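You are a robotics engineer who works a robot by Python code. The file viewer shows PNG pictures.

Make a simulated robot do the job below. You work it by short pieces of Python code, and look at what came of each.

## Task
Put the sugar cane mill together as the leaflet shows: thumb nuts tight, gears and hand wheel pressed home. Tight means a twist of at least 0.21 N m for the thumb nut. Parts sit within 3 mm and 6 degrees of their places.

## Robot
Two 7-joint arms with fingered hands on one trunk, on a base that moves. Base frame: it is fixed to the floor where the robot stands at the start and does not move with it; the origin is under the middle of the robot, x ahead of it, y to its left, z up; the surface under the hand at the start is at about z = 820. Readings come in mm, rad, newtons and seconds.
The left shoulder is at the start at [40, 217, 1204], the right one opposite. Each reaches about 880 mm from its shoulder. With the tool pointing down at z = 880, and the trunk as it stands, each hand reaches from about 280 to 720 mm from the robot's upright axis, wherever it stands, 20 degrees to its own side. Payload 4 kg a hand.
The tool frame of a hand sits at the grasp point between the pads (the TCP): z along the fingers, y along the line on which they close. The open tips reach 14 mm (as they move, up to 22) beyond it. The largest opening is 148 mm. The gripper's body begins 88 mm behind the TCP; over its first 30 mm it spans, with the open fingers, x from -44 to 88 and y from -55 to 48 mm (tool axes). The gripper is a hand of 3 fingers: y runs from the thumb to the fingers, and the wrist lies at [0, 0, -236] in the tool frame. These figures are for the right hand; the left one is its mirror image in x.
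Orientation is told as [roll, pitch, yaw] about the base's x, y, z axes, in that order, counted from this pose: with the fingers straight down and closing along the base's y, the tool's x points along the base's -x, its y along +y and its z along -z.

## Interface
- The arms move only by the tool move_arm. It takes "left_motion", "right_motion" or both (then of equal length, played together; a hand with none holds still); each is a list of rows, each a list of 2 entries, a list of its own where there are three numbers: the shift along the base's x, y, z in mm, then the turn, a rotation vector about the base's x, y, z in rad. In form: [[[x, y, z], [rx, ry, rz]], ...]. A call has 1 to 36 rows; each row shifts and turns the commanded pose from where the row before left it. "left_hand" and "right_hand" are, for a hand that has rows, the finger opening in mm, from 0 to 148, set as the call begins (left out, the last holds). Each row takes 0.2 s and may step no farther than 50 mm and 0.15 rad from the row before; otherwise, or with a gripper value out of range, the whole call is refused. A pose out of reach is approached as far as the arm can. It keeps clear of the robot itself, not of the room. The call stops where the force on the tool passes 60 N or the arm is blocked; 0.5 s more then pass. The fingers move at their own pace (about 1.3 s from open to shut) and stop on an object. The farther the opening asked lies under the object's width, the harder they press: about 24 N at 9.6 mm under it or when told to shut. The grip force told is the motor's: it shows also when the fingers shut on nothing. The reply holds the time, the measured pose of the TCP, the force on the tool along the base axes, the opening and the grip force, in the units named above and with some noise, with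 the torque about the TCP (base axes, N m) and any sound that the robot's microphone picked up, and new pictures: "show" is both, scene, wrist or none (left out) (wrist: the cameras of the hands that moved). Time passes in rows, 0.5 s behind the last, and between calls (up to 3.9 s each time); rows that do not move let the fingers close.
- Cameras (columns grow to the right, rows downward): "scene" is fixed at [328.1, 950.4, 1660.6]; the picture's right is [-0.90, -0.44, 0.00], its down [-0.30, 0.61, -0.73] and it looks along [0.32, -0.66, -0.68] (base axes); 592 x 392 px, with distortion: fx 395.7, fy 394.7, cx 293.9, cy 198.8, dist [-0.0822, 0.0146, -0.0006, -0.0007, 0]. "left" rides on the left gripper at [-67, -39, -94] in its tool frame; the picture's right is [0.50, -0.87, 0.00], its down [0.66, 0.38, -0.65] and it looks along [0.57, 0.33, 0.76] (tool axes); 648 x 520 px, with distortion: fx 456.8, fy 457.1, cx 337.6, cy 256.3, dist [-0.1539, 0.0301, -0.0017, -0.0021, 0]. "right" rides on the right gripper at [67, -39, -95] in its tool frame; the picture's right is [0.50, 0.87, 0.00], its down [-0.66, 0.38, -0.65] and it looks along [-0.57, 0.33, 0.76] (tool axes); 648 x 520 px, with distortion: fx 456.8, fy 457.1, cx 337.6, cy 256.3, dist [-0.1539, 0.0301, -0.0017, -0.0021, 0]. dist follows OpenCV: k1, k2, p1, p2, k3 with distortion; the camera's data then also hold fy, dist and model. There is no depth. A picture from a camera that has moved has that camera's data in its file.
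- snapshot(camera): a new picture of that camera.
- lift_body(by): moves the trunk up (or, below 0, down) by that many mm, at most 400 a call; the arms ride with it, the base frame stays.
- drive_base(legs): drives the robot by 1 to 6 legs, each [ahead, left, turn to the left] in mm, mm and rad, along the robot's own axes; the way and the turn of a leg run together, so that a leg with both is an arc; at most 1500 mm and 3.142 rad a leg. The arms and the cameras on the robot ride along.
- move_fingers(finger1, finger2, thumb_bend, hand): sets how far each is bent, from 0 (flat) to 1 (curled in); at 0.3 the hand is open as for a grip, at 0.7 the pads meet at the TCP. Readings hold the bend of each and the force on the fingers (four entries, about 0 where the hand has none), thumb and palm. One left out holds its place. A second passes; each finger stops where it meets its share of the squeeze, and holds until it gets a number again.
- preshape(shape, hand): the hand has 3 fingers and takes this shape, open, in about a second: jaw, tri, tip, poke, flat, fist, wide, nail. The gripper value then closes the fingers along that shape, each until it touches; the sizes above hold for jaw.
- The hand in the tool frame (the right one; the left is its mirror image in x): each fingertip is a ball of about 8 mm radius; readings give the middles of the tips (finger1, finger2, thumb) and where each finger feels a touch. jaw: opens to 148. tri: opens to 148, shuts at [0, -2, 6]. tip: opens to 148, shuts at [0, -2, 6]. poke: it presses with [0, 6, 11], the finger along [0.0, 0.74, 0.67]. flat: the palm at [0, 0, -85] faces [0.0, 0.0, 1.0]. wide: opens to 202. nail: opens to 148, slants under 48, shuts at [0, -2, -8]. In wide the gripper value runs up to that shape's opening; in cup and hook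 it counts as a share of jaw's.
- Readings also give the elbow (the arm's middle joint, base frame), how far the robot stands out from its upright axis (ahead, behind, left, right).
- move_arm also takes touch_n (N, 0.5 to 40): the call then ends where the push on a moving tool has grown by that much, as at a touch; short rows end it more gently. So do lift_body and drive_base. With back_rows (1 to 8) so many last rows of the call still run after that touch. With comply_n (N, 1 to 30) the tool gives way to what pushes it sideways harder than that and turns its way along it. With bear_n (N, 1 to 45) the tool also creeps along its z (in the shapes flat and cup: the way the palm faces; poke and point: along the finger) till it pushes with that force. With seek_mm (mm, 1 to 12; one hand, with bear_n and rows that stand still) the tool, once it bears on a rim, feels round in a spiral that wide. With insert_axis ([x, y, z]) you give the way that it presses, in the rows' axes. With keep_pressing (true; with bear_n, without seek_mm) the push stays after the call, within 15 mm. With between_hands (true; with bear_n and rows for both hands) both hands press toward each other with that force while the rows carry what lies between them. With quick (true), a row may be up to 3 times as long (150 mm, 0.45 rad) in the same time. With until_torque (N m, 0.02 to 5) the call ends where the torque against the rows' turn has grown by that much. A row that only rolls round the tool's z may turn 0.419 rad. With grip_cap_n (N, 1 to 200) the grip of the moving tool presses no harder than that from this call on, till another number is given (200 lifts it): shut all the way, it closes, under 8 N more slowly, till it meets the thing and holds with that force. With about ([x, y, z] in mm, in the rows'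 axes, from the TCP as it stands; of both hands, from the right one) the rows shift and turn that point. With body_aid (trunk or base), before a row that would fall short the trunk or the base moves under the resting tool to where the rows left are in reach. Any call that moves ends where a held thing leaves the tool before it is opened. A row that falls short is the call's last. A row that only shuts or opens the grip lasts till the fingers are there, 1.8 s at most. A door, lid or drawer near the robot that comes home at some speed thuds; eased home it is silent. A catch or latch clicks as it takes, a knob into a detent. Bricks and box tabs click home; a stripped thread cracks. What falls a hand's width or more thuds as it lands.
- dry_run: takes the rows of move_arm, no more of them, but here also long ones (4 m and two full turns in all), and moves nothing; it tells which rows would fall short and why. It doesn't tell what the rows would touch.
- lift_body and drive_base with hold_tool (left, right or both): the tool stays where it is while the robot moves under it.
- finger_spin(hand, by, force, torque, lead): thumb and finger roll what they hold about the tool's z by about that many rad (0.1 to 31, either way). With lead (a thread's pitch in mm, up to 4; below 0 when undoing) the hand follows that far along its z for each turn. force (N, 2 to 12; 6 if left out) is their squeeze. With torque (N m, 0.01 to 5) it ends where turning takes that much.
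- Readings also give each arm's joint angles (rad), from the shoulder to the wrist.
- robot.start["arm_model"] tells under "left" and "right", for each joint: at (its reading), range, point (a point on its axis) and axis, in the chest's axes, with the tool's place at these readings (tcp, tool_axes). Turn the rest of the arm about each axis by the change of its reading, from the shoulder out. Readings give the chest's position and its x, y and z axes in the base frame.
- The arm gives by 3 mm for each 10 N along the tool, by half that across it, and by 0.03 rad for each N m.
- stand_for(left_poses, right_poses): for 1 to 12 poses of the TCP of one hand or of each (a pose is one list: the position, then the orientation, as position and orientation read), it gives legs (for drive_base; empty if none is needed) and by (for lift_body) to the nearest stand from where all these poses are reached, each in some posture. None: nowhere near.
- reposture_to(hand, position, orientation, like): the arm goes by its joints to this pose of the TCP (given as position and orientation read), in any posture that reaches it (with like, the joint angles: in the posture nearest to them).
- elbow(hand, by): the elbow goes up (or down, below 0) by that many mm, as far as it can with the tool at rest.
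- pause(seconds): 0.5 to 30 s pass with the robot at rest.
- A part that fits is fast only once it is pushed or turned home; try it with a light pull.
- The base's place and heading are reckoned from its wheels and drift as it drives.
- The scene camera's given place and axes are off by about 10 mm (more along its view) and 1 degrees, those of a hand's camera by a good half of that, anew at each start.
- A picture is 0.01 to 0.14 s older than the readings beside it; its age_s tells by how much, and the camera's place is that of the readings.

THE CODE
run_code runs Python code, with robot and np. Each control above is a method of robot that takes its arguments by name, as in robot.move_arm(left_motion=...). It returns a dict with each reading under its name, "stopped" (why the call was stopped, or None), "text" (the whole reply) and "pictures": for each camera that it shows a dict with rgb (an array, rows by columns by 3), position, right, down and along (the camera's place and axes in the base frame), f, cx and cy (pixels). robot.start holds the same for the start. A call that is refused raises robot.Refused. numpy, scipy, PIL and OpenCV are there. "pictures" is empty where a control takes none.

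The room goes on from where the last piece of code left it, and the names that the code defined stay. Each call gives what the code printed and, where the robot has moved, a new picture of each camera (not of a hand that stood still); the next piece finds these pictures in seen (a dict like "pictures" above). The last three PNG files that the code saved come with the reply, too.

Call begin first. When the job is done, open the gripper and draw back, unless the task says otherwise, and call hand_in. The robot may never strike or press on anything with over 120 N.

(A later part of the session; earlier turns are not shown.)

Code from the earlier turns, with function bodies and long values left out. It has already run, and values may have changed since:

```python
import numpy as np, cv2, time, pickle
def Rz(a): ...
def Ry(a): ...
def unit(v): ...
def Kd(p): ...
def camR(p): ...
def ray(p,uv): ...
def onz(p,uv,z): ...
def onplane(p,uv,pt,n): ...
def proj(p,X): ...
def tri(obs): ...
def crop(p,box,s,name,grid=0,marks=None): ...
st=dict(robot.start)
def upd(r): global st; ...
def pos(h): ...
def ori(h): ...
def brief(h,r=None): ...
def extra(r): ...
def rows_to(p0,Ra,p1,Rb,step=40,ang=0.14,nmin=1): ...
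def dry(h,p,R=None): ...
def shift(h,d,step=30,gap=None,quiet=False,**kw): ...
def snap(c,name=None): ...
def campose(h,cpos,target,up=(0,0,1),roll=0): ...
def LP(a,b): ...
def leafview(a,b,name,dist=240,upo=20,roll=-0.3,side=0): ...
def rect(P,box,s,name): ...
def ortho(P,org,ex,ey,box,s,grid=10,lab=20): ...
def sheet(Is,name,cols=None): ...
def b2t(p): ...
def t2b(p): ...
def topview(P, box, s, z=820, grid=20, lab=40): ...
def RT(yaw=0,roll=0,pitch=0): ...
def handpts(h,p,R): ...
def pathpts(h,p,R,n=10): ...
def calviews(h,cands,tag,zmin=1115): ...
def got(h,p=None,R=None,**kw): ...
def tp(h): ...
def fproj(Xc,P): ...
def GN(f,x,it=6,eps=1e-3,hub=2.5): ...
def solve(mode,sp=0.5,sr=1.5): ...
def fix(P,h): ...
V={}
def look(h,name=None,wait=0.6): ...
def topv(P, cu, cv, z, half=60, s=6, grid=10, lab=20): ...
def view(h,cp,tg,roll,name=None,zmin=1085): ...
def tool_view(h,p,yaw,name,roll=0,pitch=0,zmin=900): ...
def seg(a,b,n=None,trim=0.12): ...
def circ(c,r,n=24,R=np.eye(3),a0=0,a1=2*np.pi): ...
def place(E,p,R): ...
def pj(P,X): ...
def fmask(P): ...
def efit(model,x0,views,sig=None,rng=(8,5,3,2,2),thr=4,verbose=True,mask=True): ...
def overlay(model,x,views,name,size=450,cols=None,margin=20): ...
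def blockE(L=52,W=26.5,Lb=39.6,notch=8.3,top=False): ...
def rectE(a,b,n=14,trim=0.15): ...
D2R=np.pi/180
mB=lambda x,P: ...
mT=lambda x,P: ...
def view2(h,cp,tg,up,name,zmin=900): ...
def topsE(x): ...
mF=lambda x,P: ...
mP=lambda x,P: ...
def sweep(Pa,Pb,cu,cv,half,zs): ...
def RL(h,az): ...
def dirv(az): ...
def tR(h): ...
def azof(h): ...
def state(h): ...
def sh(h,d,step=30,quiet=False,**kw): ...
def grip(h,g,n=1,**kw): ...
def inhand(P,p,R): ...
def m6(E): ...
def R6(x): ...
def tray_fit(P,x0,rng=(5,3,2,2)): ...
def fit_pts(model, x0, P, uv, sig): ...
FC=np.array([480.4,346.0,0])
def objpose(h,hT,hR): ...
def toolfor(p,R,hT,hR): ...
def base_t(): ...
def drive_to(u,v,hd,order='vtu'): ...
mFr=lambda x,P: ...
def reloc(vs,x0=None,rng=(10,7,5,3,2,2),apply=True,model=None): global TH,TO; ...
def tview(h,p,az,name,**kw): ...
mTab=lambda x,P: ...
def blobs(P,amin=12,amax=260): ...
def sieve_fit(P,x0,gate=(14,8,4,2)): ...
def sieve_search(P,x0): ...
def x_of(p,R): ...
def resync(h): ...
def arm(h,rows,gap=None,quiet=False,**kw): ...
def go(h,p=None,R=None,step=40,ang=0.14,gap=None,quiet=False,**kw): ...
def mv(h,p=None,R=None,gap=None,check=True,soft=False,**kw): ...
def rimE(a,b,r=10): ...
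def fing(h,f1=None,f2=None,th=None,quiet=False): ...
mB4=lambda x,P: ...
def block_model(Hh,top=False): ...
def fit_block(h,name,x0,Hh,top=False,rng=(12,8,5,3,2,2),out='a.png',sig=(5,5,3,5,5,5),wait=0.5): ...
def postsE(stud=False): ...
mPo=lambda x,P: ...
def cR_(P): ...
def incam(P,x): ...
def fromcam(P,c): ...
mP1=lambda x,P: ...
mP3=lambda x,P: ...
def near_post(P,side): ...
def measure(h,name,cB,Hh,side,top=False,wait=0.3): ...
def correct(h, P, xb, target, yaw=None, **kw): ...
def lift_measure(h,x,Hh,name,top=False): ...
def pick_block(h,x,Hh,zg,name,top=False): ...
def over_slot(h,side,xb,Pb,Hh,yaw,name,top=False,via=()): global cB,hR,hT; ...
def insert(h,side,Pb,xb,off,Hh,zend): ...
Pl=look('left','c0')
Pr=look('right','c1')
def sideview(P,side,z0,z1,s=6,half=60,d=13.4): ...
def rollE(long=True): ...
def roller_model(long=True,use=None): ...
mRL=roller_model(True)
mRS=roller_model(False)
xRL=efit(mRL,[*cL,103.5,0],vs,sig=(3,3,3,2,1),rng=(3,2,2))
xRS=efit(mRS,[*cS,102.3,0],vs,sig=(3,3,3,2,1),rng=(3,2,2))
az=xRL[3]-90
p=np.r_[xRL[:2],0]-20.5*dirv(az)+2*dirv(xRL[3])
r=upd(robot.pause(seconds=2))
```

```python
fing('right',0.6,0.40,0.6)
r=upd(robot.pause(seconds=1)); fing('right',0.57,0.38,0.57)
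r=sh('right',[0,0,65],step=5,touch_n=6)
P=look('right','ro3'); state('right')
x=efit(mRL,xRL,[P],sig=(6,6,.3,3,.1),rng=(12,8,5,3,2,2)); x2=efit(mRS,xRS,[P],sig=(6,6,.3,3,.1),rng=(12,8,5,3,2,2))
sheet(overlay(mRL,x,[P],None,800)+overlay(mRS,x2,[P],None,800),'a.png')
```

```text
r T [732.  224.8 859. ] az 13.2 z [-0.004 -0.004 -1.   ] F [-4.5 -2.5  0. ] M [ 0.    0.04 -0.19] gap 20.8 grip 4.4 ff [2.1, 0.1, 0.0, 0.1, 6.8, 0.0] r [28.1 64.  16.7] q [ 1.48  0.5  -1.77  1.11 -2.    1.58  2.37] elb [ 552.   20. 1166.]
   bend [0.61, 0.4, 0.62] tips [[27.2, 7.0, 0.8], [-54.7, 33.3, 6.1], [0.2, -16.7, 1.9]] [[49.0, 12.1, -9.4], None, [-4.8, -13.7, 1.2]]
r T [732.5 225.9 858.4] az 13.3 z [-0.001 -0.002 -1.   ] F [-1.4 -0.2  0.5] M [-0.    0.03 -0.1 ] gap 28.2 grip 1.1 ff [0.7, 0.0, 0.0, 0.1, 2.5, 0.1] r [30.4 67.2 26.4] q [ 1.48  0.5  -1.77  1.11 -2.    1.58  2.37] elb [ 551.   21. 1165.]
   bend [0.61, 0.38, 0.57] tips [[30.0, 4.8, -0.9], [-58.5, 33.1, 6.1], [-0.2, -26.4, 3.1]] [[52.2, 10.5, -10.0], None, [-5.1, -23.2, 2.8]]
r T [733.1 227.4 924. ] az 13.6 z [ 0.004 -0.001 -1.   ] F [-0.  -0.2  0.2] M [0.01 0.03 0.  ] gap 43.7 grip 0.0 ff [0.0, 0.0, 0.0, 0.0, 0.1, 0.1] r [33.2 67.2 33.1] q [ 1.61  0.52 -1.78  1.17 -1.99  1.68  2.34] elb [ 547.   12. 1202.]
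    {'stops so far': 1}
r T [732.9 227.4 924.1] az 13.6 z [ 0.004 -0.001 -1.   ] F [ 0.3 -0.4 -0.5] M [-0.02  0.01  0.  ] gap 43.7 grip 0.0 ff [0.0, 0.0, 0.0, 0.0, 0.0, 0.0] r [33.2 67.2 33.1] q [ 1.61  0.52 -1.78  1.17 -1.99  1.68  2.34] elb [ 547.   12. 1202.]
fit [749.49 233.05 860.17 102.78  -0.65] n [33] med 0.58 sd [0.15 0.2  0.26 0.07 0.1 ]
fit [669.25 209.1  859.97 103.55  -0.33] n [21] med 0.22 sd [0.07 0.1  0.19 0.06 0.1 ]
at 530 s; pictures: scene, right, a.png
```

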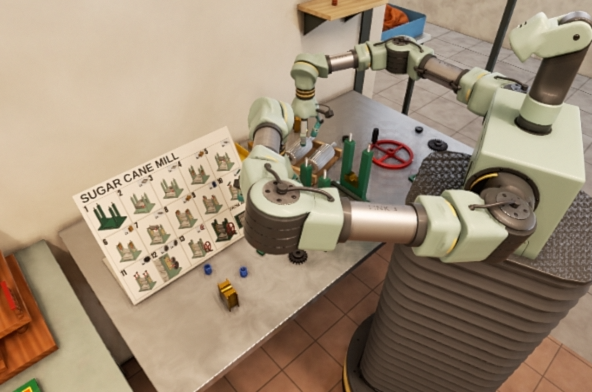

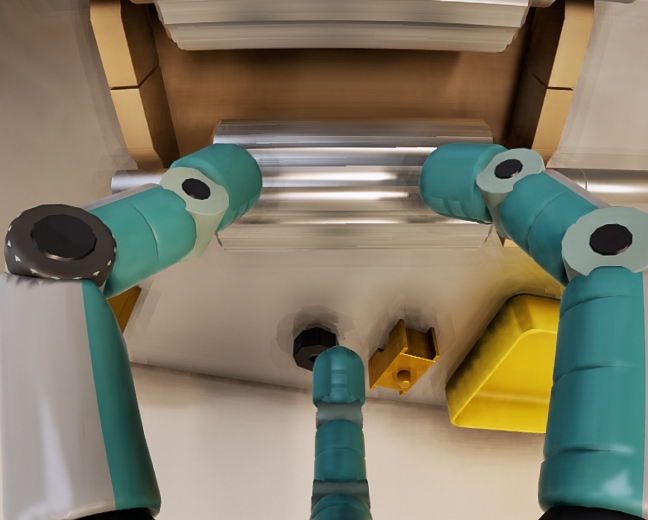

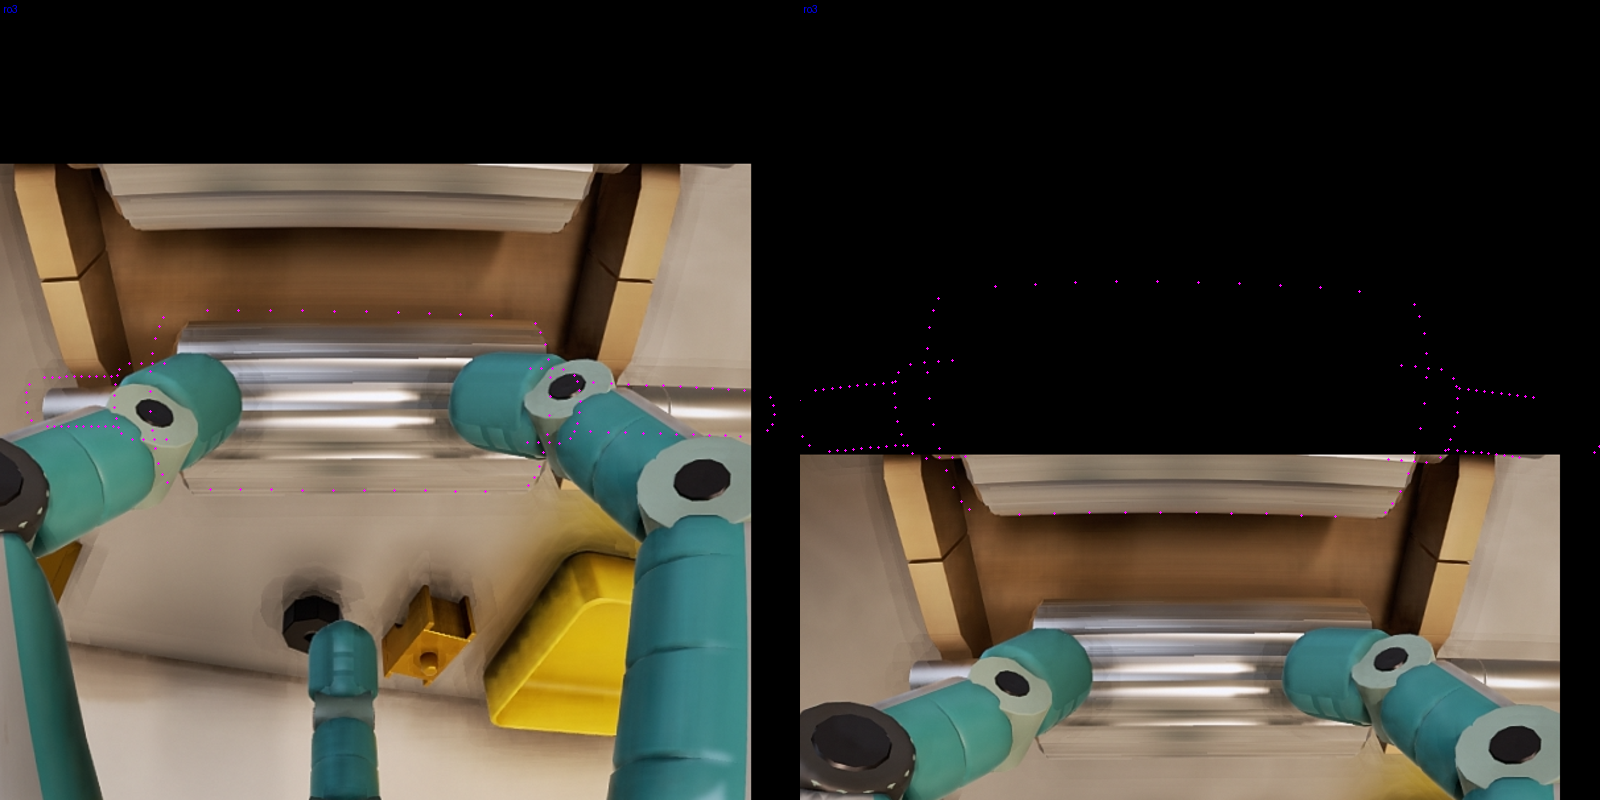

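```python
mv('right',[690,225,1000],RL('right',13),gap=148); Pa=look('right','ro4'); state('right')
mv('right',[680,180,1000],RL('right',45)); Pb=look('right','ro5')
RD=dict(Rb=28,Lb=53.5,Lc=71.2,Rc=12,Le=101.7,Lg=145.8,Ls=120.5)
def roller_model(long=True,free=False):
    def m(x,P):
        D_=dict(RD)
        if free: D_.update(Rb=x[5],Lb=x[6],Lc=x[7])
        a=np.array([np.cos(x[3]*D2R)*np.cos(x[4]*D2R),np.sin(x[3]*D2R)*np.cos(x[4]*D2R),np.sin(x[4]*D2R)]); c=np.array(x[:3]); d=P['position']-c; s=d@a; w=d-s*a; D=np.linalg.norm(w); w/=D; n=np.cross(a,w); E=[]
        Lb,Lc,Rb=D_['Lb'],D_['Lc'],D_['Rb']
        for x0,x1,r,k in[(-Lb,Lb,Rb,12),(Lb+5,Lc-1,12,3),(-Lc+1,-Lb-5,12,3),(Lc+3,145 if long else 101,8,10),(-101,-Lc-3,8,6)]:
            for sg in(1,-1):
                o=r*(r/D*w+sg*np.sqrt(1-(r/D)**2)*n); E.append(seg(c+x0*a+o,c+x1*a+o,k,0.1))
        Rc=np.array([w,n,a]).T
        for xx,r,k in[(Lb,Rb-0.7,14),(-Lb,Rb-0.7,14),(Lc,11,8),(-Lc,11,8),(D_['Lg'] if long else D_['Ls'],7 if long else 5,5),(-D_['Le'],7,5)]:
            E.append(circ(c+xx*a,r,k,Rc,-1.2,1.2))
        return np.vstack(E)
    return m
mRL=roller_model(True); mRS=roller_model(False)
x=efit(roller_model(True,True),[751.5,236,860,103.2,0,28,53.5,71],[Pa,Pb],sig=(6,6,.5,3,.1,1,3,3),rng=(8,5,3,2,2)); x2=efit(roller_model(False,True),[*xRS[:4],0,28,53.5,71],[Pa,Pb],sig=(6,6,.5,3,.1,1,3,3),rng=(5,3,2,2))
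sheet(overlay(roller_model(True,True),x,[Pa,Pb],None,800)+overlay(roller_model(False,True),x2,[Pa,Pb],None,800),'a.png',2)
```

```text
r T [ 689.1  224.5 1001.2] az 13.2 z [-0.003 -0.001 -1.   ] F [ 0.2 -0.1  0.6] M [-0.02 -0.01  0.  ] gap 147.1 grip 0.1 ff [0.1, 0.1, 0.0, 0.0, 0.0, 0.0] r [82.  82.5 82.2] q [ 1.76  0.6  -1.77  1.41 -1.98  1.82  2.44] elb [ 543.  -19. 1253.]
fit [751.21 236.82 858.33 104.33  -0.07  27.45  54.77  70.29] n [112, 118] med 0.4 sd [0.1  0.07 0.18 0.05 0.07 0.06 0.07 0.09]
fit [671.12 211.8  858.93 102.08  -0.    26.09  54.19  70.26] n [82, 100] med 0.66 sd [0.05 0.05 0.17 0.03 0.07 0.07 0.06 0.08]
at 534 s; pictures: scene, right, a.png
```

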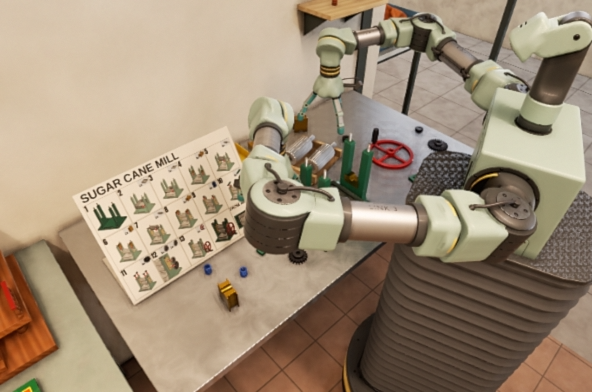

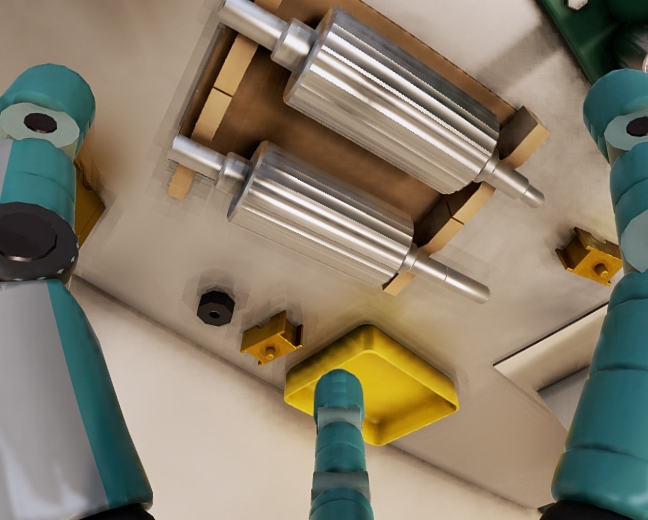

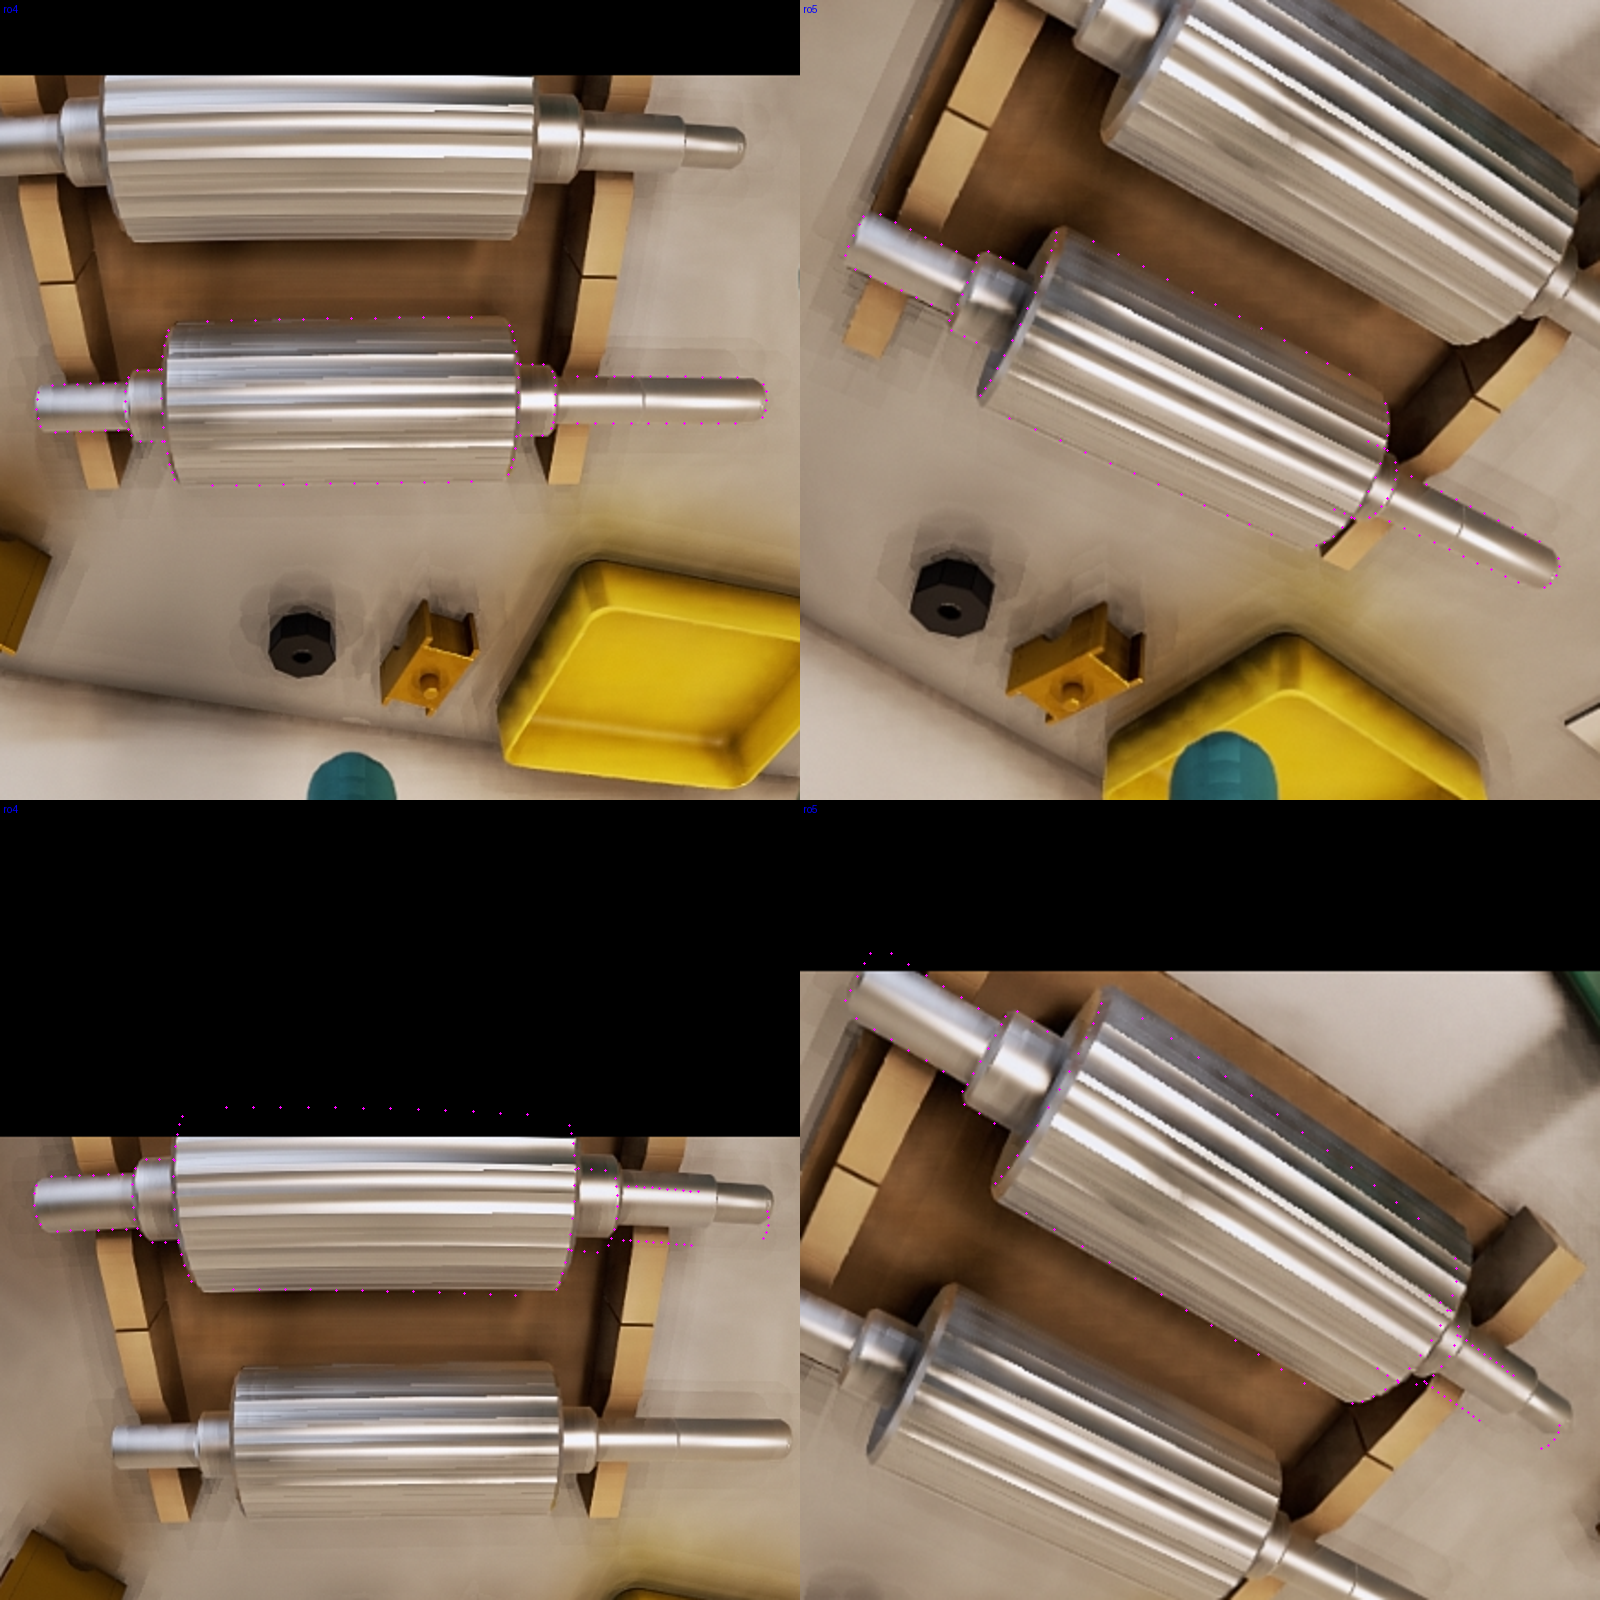

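```python
RD.update(Rb=27.6,Lb=54.8,Lc=70.4); xRL=np.r_[751.2,236.8,859,104.3,0]
az=xRL[3]-90; p=np.r_[xRL[:2],0]-20.5*dirv(az)+3*dirv(xRL[3])
mv('right',p+[0,0,990],RL('right',az),gap=90); fing('right',0.54,0.38,0.54,quiet=True); upd(robot.pause(seconds=0.7))
mv('right',p+[0,0,895],step=20); state('right')
r=mv('right',p+[0,0,856],step=3,touch_n=3,soft=True); state('right')
r=sh('right',5*dirv(az),step=1.5)
r=fing('right',f2=0.62); r=upd(robot.pause(seconds=0.5))
r=fing('right',f1=0.57,th=0.57); r=upd(robot.pause(seconds=0.5)); state('right')
```

```text
r T [730.7 236.  895.4] az 14.4 z [-0.006 -0.002 -1.   ] F [0.  0.2 0.9] M [ 0.02  0.01 -0.01] gap 50.1 grip 0.0 ff [0.0, 0.0, 0.1, 0.0, 0.0, 0.0] r [37.5 66.8 37.8] q [ 1.55  0.5  -1.76  1.14 -2.    1.65  2.34] elb [ 549.   20. 1189.]
r T [729.3 235.8 854.9] az 14.4 z [-0.006 -0.002 -1.   ] F [ 0.3 -0.1 -0.1] M [0.01 0.02 0.  ] gap 50.1 grip 0.1 ff [0.1, 0.0, 0.0, 0.0, 0.0, 0.1] r [37.5 66.8 37.8] q [ 1.47  0.48 -1.75  1.1  -2.01  1.58  2.35] elb [ 552.   29. 1160.]
r T [736.1 235.7 855.7] az 14.4 z [-0.006 -0.002 -1.   ] F [-0.6 -0.7  0.3] M [-0.01 -0.02  0.01] gap 49.9 grip 0.4 ff [0.1, 0.0, 0.0, 0.1, 0.3, 0.0] r [37.5 66.8 37.8] q [ 1.47  0.47 -1.75  1.06 -2.01  1.58  2.33] elb [ 548.   30. 1160.]
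    {'right_touch': [None, None, [-6.4, -36.4, 0.2]], 'stops so far': 1}
r T [736.4 234.7 854.9] az 14.3 z [-0.002 -0.001 -1.   ] F [ 1.7  0.4 -0.1] M [-0.01 -0.01 -0.07] gap 50.0 grip 7.5 ff [1.9, 8.9, 0.1, 0.0, 4.4, 0.0] r [39.6 44.  36.9] q [ 1.47  0.47 -1.75  1.06 -2.01  1.58  2.33] elb [ 548.   30. 1160.]
   bend [0.54, 0.5, 0.56] tips [[34.5, 19.5, 5.3], [-37.9, 22.4, 7.9], [0.3, -36.9, 7.2]] [[28.3, 22.8, 4.5], [-33.9, 20.3, 5.9], [-4.8, -36.2, 0.8]]
r T [734.6 235.5 853.6] az 14.1 z [-0.008 -0.005 -1.   ] F [-1.2 -1.3 -0.7] M [-0.11  0.05 -0.15] gap 37.2 grip 11.9 ff [4.2, 10.7, 0.0, 0.0, 8.9, 0.0] r [30.2 46.8 31.3] q [ 1.47  0.47 -1.76  1.06 -2.01  1.59  2.33] elb [ 549.   29. 1160.]
   bend [0.58, 0.49, 0.57] tips [[26.4, 14.7, 6.2], [-40.2, 23.9, 8.0], [0.4, -31.3, 4.8]] [[21.9, 18.2, 3.4], [-34.8, 22.9, 6.2], [-4.7, -29.8, 1.1]]
r T [734.8 235.9 853.7] az 13.9 z [-0.008 -0.006 -1.   ] F [-2.2 -2.3  0.3] M [-0.14  0.02 -0.13] gap 37.2 grip 11.1 ff [4.3, 10.6, 0.0, 0.1, 8.9, 0.0] r [30.2 46.8 31.3] q [ 1.47  0.47 -1.76  1.06 -2.01  1.59  2.33] elb [ 550.   31. 1163.]
at 547 s; pictures: scene, right
```

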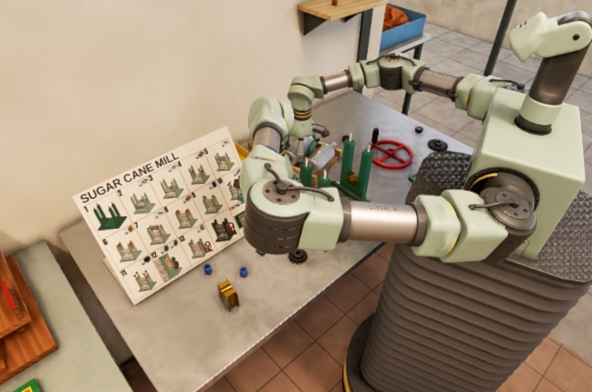

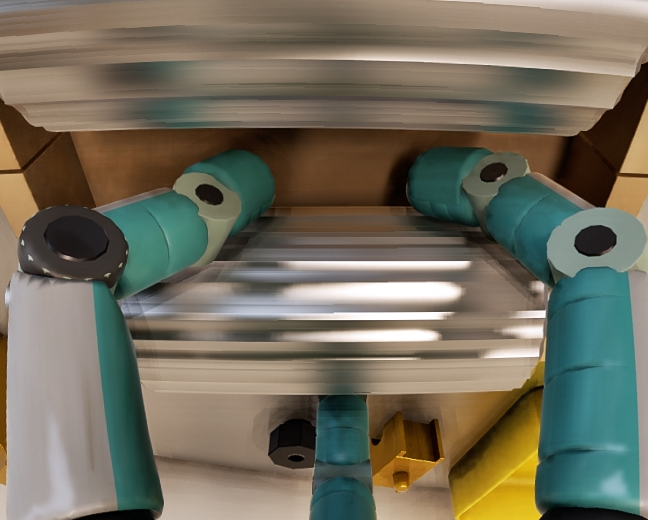

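```python
r=sh('right',[0,0,7],step=2); r=upd(robot.pause(seconds=1.5)); state('right'); print(r['right_mean force'],st['right_fingertips'],r.get('right_touch'))
```

```text
r T [735.2 236.5 859.8] az 14.2 z [-0.008 -0.001 -1.   ] F [ -0.7   0.1 -10.5] M [-0.03  0.21  0.  ] gap 36.8 grip 11.4 ff [4.3, 11.5, 0.0, 0.1, 6.7, 0.0] r [30.2 47.1 29.8] q [ 1.48  0.47 -1.75  1.07 -2.    1.59  2.33] elb [ 549.   30. 1163.]
    {'right_touch': [[22.9, 17.2, 2.7], [-36.4, 22.5, 6.6], [-5.0, -28.3, 2.2]], 'stops so far': 1}
r T [735.2 236.4 859.8] az 14.2 z [-0.009 -0.    -1.   ] F [  0.1   0.4 -11. ] M [-0.03  0.19  0.  ] gap 36.8 grip 11.7 ff [4.2, 11.5, 0.0, 0.0, 6.7, 0.1] r [30.2 47.1 29.8] q [ 1.48  0.47 -1.75  1.07 -2.    1.59  2.33] elb [ 549.   30. 1163.]
[0.22, -0.09, -10.9] [[26.4, 14.7, 6.2], [-39.8, 25.2, 7.7], [-1.0, -29.8, 4.8]] [[22.2, 18.3, 2.4], [-35.6, 22.7, 6.2], [-5.1, -28.1, 2.9]]
at 549 s; pictures: scene, right
```

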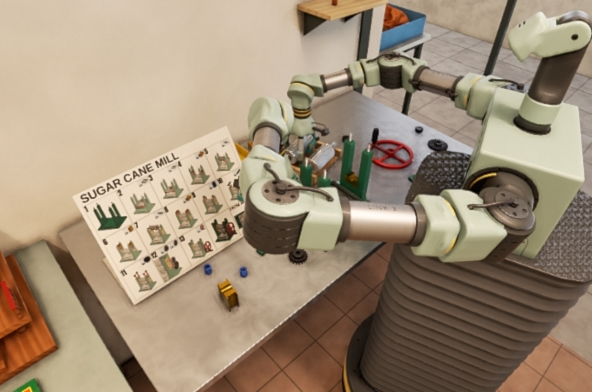

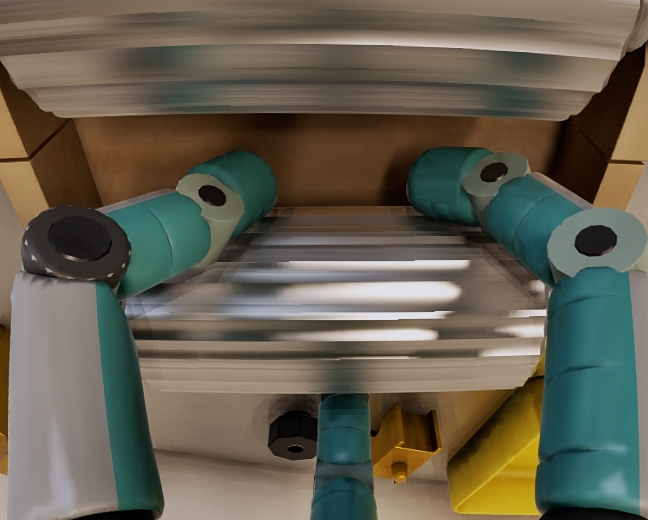

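```python
Pa=look('right','ro6',0)
r=upd(robot.pause(seconds=15)); state('right'); print(r['right_mean force'],st['right_fingertips'],r.get('right_touch'))
Pb=look('right','ro7',0)
def prof(P,x0,x1,y0,y1):
    g=P['rgb'][y0:y1,x0:x1].astype(float).mean((1,2)); d=np.abs(np.diff(g)); k=d.argmax(); return y0+ (np.arange(k-1,k+2)*d[k-1:k+2]).sum()/d[k-1:k+2].sum()
for P in(Pa,Pb): print(prof(P,300,380,200,214),prof(P,420,480,384,400),prof(P,200,260,384,400))
```

```text
r T [735.2 236.4 859.8] az 14.2 z [-0.009 -0.    -1.   ] F [  1.1  -0.2 -10.9] M [-0.04  0.12  0.01] gap 36.8 grip 10.9 ff [4.2, 11.5, 0.0, 0.0, 6.7, 0.0] r [30.2 47.1 29.8] q [ 1.48  0.47 -1.75  1.07 -2.    1.59  2.33] elb [ 549.   30. 1163.]
[0.08, 0.03, -10.81] [[26.4, 14.7, 6.2], [-39.8, 25.2, 7.7], [-1.0, -29.8, 4.8]] [[21.7, 18.4, 3.2], [-36.3, 23.3, 6.5], [-5.1, -28.4, 1.7]]
205.36102523187395 390.57947287937395 392.03519012675116
205.35701672379764 390.58191874880794 392.03695350451073
at 564 s; pictures: scene
```

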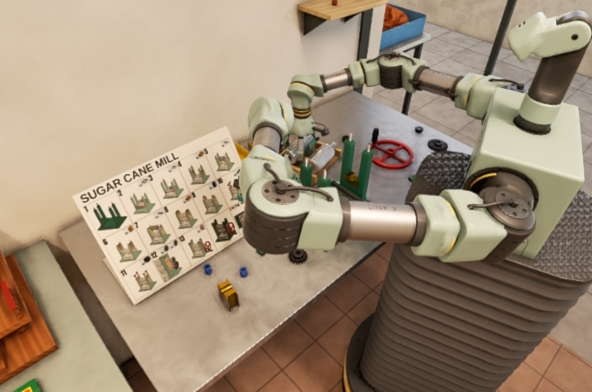

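```python
mv('right',[733,225,950],step=12); P=look('right','ro8'); state('right')
def handmask(P):
    # fingers as capsules drawn from the fingertip readings
    m=np.zeros((520,648),np.uint8); h=P['hand']
    rr=[5,9,17,27,48,66,82]; dj=[18,21,28,36,53,68,81]; mj=[41,43,49,56,65,67,67]; mz=[-38,-38,-39,-40,-46,-47,-48]
    for t in P['st'][h+'_fingertips']:
        t=np.array(t); r=np.hypot(*t[:2]); e=np.r_[t[:2]/r,0]; ch=[t,e*np.interp(r,rr,dj)+[0,0,-13],e*np.interp(r,rr,mj)+[0,0,np.interp(r,rr,mz)],e*36+[0,0,-80]]
        for a,b in zip(ch[:-1],ch[1:]):
            for s in np.linspace(0,1,8):
                X=P['tp']+P['tR']@(a+(b-a)*s); z=(X-P['position'])@P['along']; u=pj(P,X)[0]
                if z>20 and abs(u).max()<3000: cv2.circle(m,(int(u[0]),int(u[1])),int(457*11.5/z),1,-1)
    return m==0
x0=np.r_[tp('right')+tR('right')@np.array([-0.866*15,0.5*15,-5]),104.2,0]-np.r_[3*dirv(104.2),0,0]
crop(P,(0,150,648,450),2.8,'a.png',grid=20,marks=pj(P,mRL(x0,P)[:,:3])); print(x0)
```

```text
r T [733.6 223.2 949.5] az 14.3 z [-0.002 -0.002 -1.   ] F [  0.   -0.1 -11.3] M [-0.04  0.16 -0.04] gap 36.3 grip 11.7 ff [4.5, 11.6, 0.0, 0.0, 6.7, 0.0] r [30.2 47.1 29.8] q [ 1.65  0.53 -1.77  1.18 -1.99  1.74  2.3 ] elb [ 547.    7. 1220.]
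[748.879 223.963 954.472 104.2     0.   ]
at 567 s; pictures: scene, right, a.png
```

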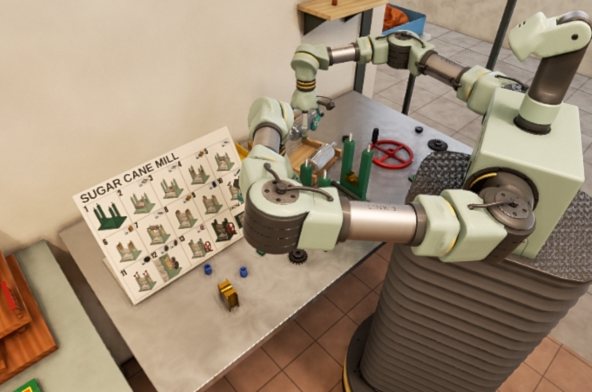

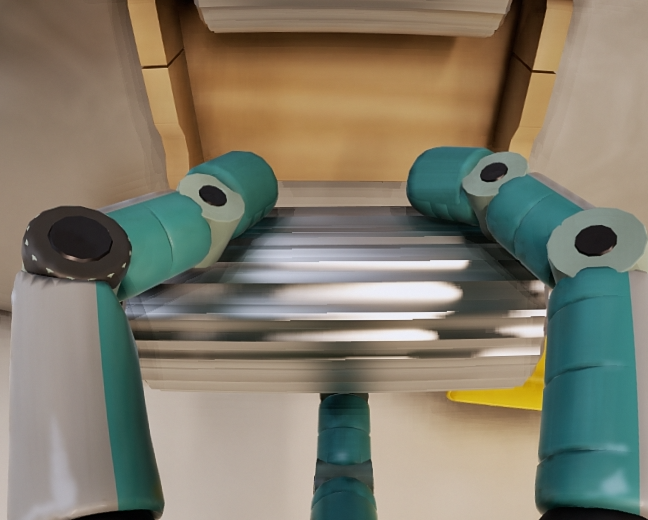

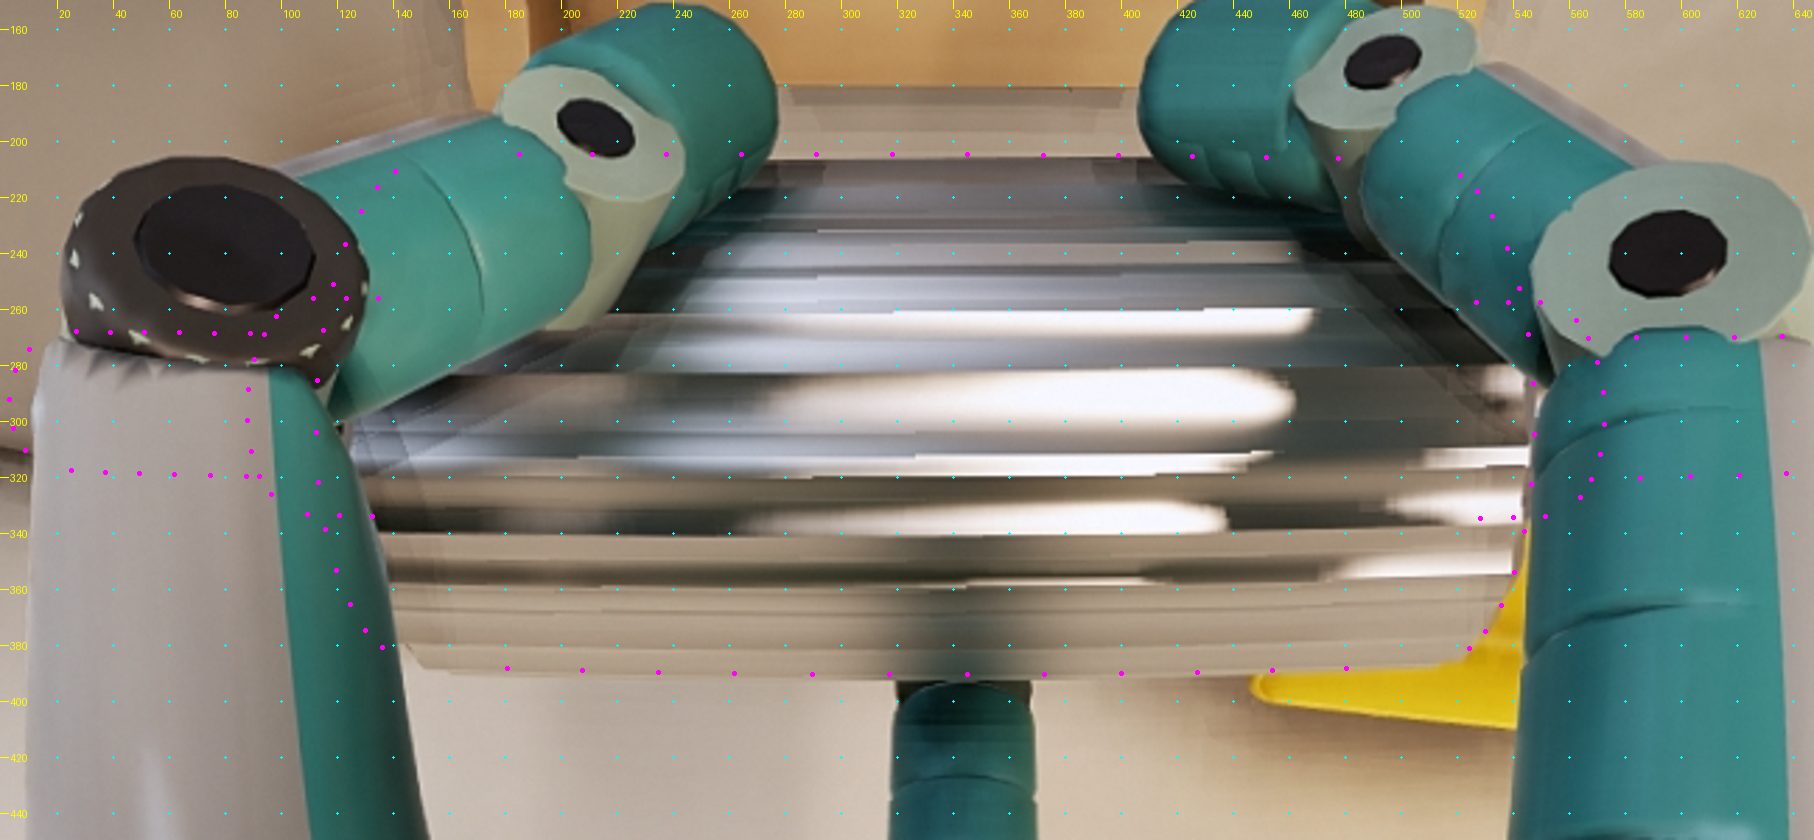

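```python
def body_model(x,P,Rb=27.6,Lb=53.8):
    a=np.array([np.cos(x[3]*D2R)*np.cos(x[4]*D2R),np.sin(x[3]*D2R)*np.cos(x[4]*D2R),np.sin(x[4]*D2R)]); c=np.array(x[:3]); d=P['position']-c; s=d@a; w=d-s*a; D=np.linalg.norm(w); w/=D; n=np.cross(a,w); E=[]
    for sg in(1,-1):
        o=Rb*(Rb/D*w+sg*np.sqrt(1-(Rb/D)**2)*n); E.append(seg(c-Lb*a+o,c+Lb*a+o,60,0.04))
    for xx in(Lb,-Lb): E.append(circ(c+xx*a,Rb-0.4,60,np.array([w,n,a]).T,-1.25,1.25))
    return np.vstack(E)
uv=np.array([(290,206.5),(400,205.3),(180,390.5),(260,391.8),(420,391),(500,388.5),(143,377),(124,305),(531,372),(539,355),(544,320)])
xr=fit_pts(body_model,x0,P,uv,np.array([3,3,3,2,1.]))
print(xr); crop(P,(0,150,648,450),2.8,'a.png',marks=pj(P,body_model(xr,P)[:,:3]))
def Raxis(x): return Rz(x[3]*D2R)@Ry(-x[4]*D2R)
hT,hR=inhand(P,xr[:3],Raxis(xr)); cRo=((xr[:3]-P['position'])@cR_(P),cR_(P).T@Raxis(xr)); print(hT)
mv('left',[430,640,1120],RL('left',-90))
p,R=toolfor([740,200,965],Rz(190*D2R),hT,hR); mv('right',p,R,step=15,ang=0.08); state('right')
p,R=toolfor([730,200,975],Rz(270*D2R),hT,hR); mv('right',p,R,step=15,ang=0.08); state('right')
```

```text
[750.252 225.568 953.508 105.824   0.744]
[-15.374   6.82   -4.037]
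r T [739.6 183.  961.7] az 98.1 z [ 0.01   0.004 -1.   ] F [ -0.7   0.2 -10.3] M [-0.18 -0.06  0.05] gap 35.9 grip 11.7 ff [4.5, 11.8, 0.1, 0.0, 6.7, 0.0] r [29.8 47.1 29.1] q [ 1.74  0.62 -1.89  1.24 -1.88  1.67  0.81] elb [ 541.  -25. 1242.]
r T [744.9 196.8 972.4] az 178.2 z [-0.005  0.013 -1.   ] F [  0.9   0.1 -10.2] M [-0.02 -0.19 -0.01] gap 35.6 grip 11.8 ff [4.6, 11.8, 0.0, 0.1, 6.8, 0.1] r [29.8 47.1 29.1] q [ 1.78  0.56 -1.96  1.16 -1.78  1.65 -0.62] elb [ 546.   -7. 1254.]
at 578 s; pictures: scene, right, left, a.png
```

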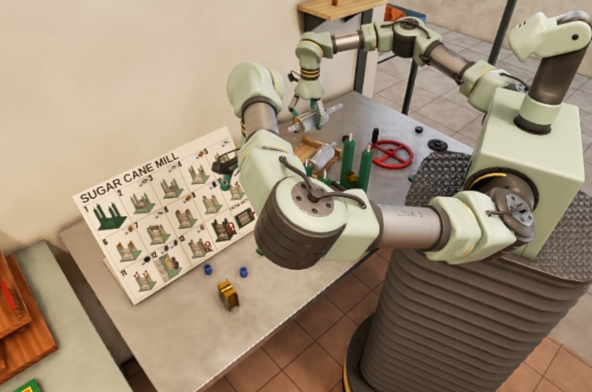

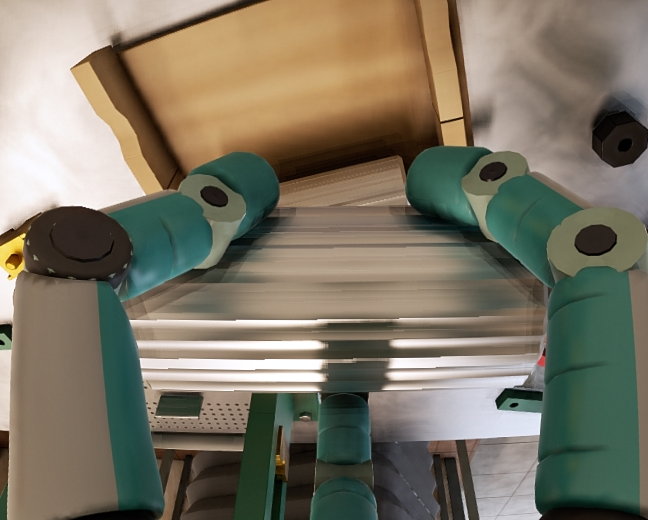

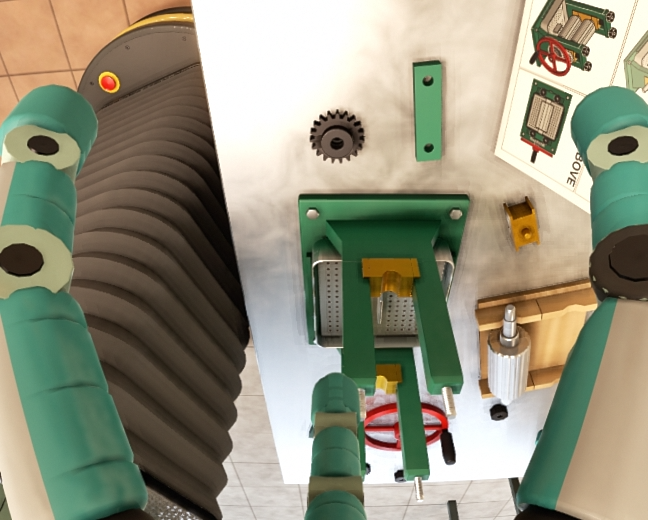

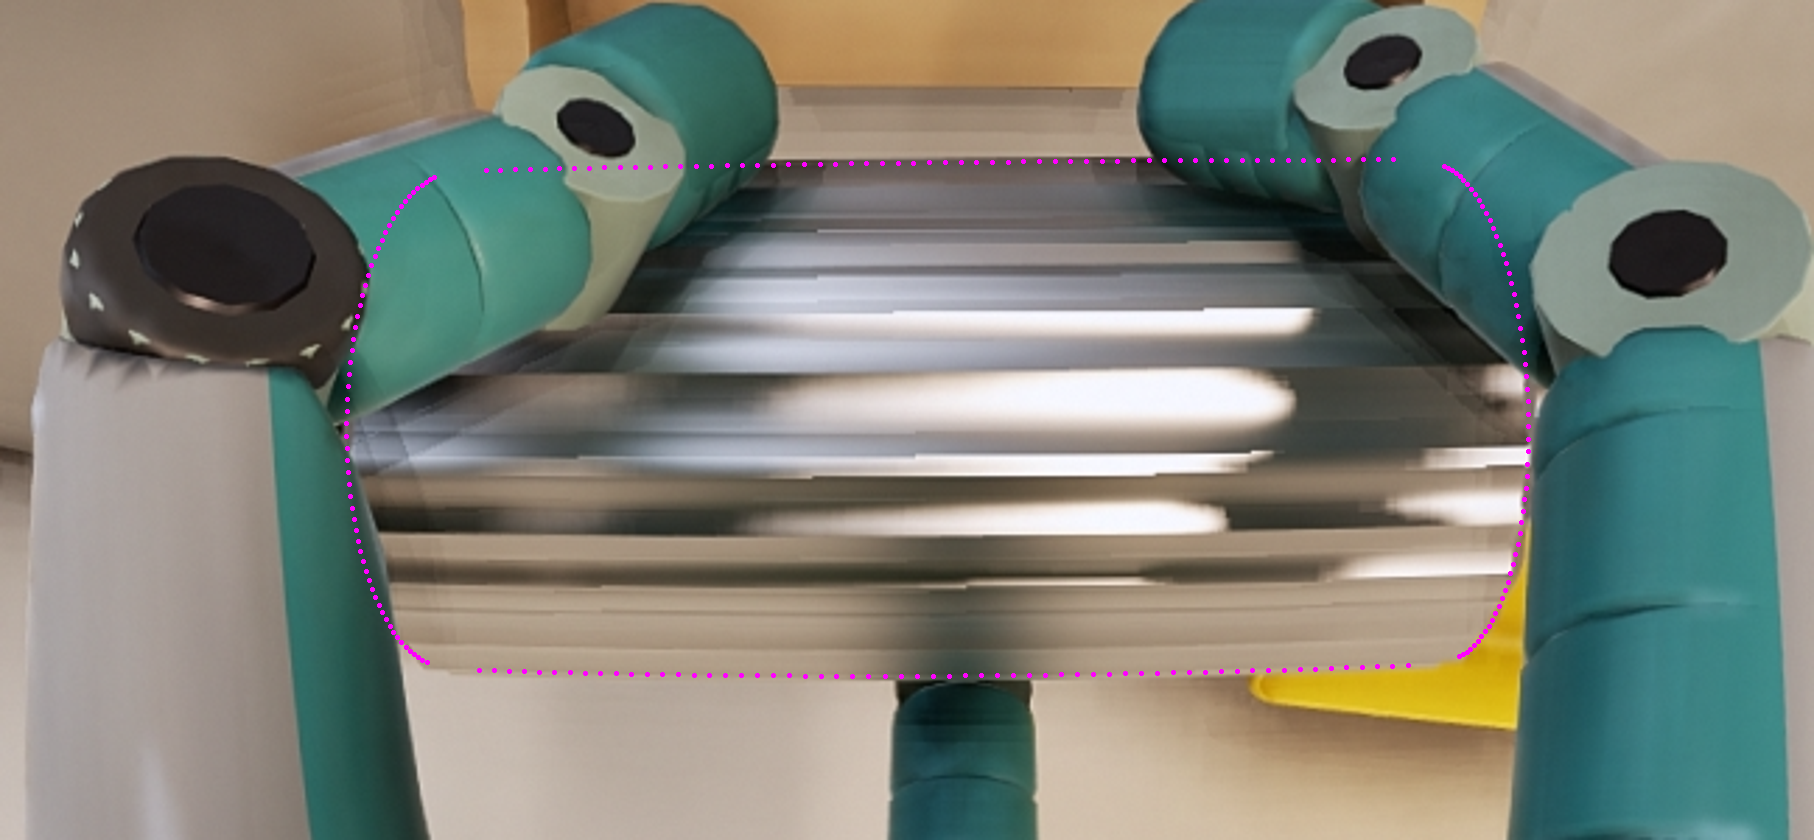

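```python
RY=Rz(270*D2R)
p,R=toolfor([660,260,1095],RY,hT,hR); mv('right',p,R,step=15)
p,R=toolfor(FC+[0,0,1095],RY,hT,hR); mv('right',p,R,step=15)
p,R=toolfor(FC+[0,0,1060],RY,hT,hR); mv('right',p,R,step=8,touch_n=6); state('right')
Pl=view2('left',(400,640,1230),(480,380,1040),(0,0,-1),'ro9',zmin=1000)
Pr=look('right','ro10',0)
def axis_x(p,R): return np.r_[p,np.degrees(np.arctan2(R[1,0],R[0,0])),np.degrees(np.arcsin(R[2,0]))]
xr=axis_x(Pr['position']+cR_(Pr)@cRo[0],cR_(Pr)@cRo[1]); print(xr)
overlay(mRL,xr,[Pl],'a.png',1000);
```

```text
STOP stopped in row 5 (right hand): the held thing left the tool; the commanded pose is now the measured one
r T [ 637.8  274.7 1097.5] az 178.2 z [-0.001  0.016 -1.   ] F [-0.1  1.  -0.6] M [-0.04 -0.01 -0.02] gap 44.8 grip 0.1 ff [0.0, 0.0, 0.0, 0.0, 0.0, 0.0] r [35.  27.8 34.1] q [ 2.02  0.5  -1.88  1.48 -1.74  1.83 -0.32] elb [ 523.   12. 1339.]
Traceback (most recent call last):
  File "code89", line 4, in <module>
    p,R=toolfor(FC+[0,0,1095],RY,hT,hR); mv('right',p,R,step=15)
                                         ~~^^^^^^^^^^^^^^^^^^^^^
  File "code55", line 38, in mv
    if r['stopped'] and not soft: state(h); raise RuntimeError('stopped: '+r['stopped'])
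                                            ^^^^^^^^^^^^^^^^^^^^^^^^^^^^^^^^^^^^^^^^^^^^
RuntimeError: stopped: stopped in row 5 (right hand): the held thing left the tool; the commanded pose is now the measured one
at 583 s; pictures: scene, right
```

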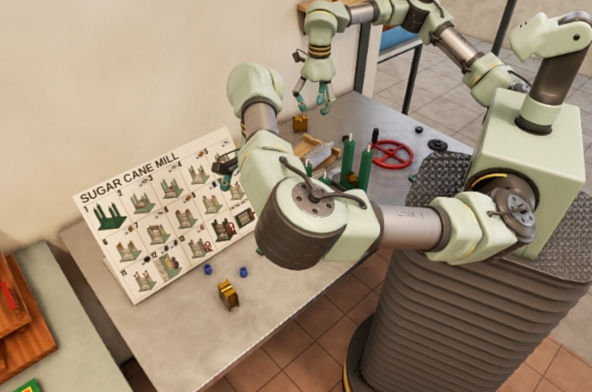

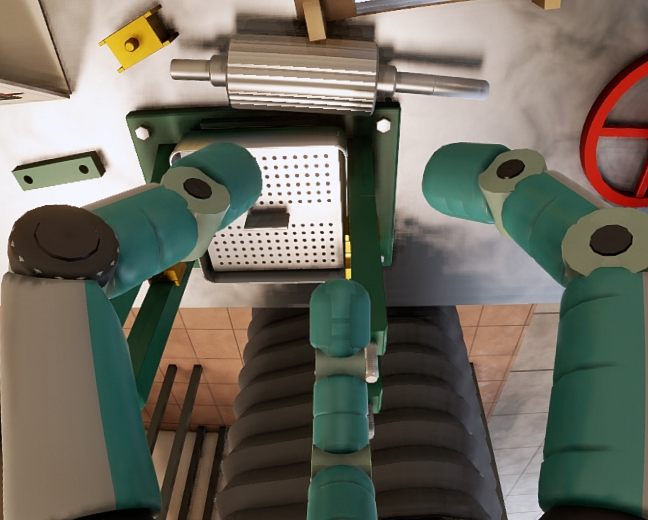

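```python
print([l for l in st['text'].split('\n')][-6:])
grip('right',148)
view2('right',(640,270,1230),(640,290,850),(0,-1,0),'d0',zmin=1040)
sheet([topv(V['d0'],650,290,858,(200,220),3.5,20,40)],'a.png')
```

```text
['stands out: [646.0, 276.0, 536.0, 442.0]', 'chest position: [163.9, 189.8, 1198.1]', 'chest axes: [[0.9994, -0.0331, -0.0051], [0.0331, 0.9995, -0.0003], [0.0051, 0.0001, 1.0]]', 'heard: thud', 'stops so far: 1', 'stopped in row 5 (right hand): the held thing left the tool; the commanded pose is now the measured one']
r T [ 638.9  274.7 1098. ] az 178.2 z [-0.001  0.016 -1.   ] F [-0.3 -0.8 -0.9] M [-0.04 -0.03 -0.02] gap 146.9 grip 0.1 ff [0.1, 0.1, 0.0, 0.1, 0.0, 0.0] r [81.8 82.  82.1] q [ 2.02  0.5  -1.88  1.48 -1.74  1.83 -0.32] elb [ 523.   12. 1339.]
    {'left_mean force': [0.08, -0.05, -0.03], 'right_mean force': [0.2, -0.1, -0.05], 'stops so far': 1}
d0 tcp [ 640.  273. 1107.] wrist [ 640.  418. 1294.] zmin 1052
at 589 s; pictures: scene, right, a.png
```

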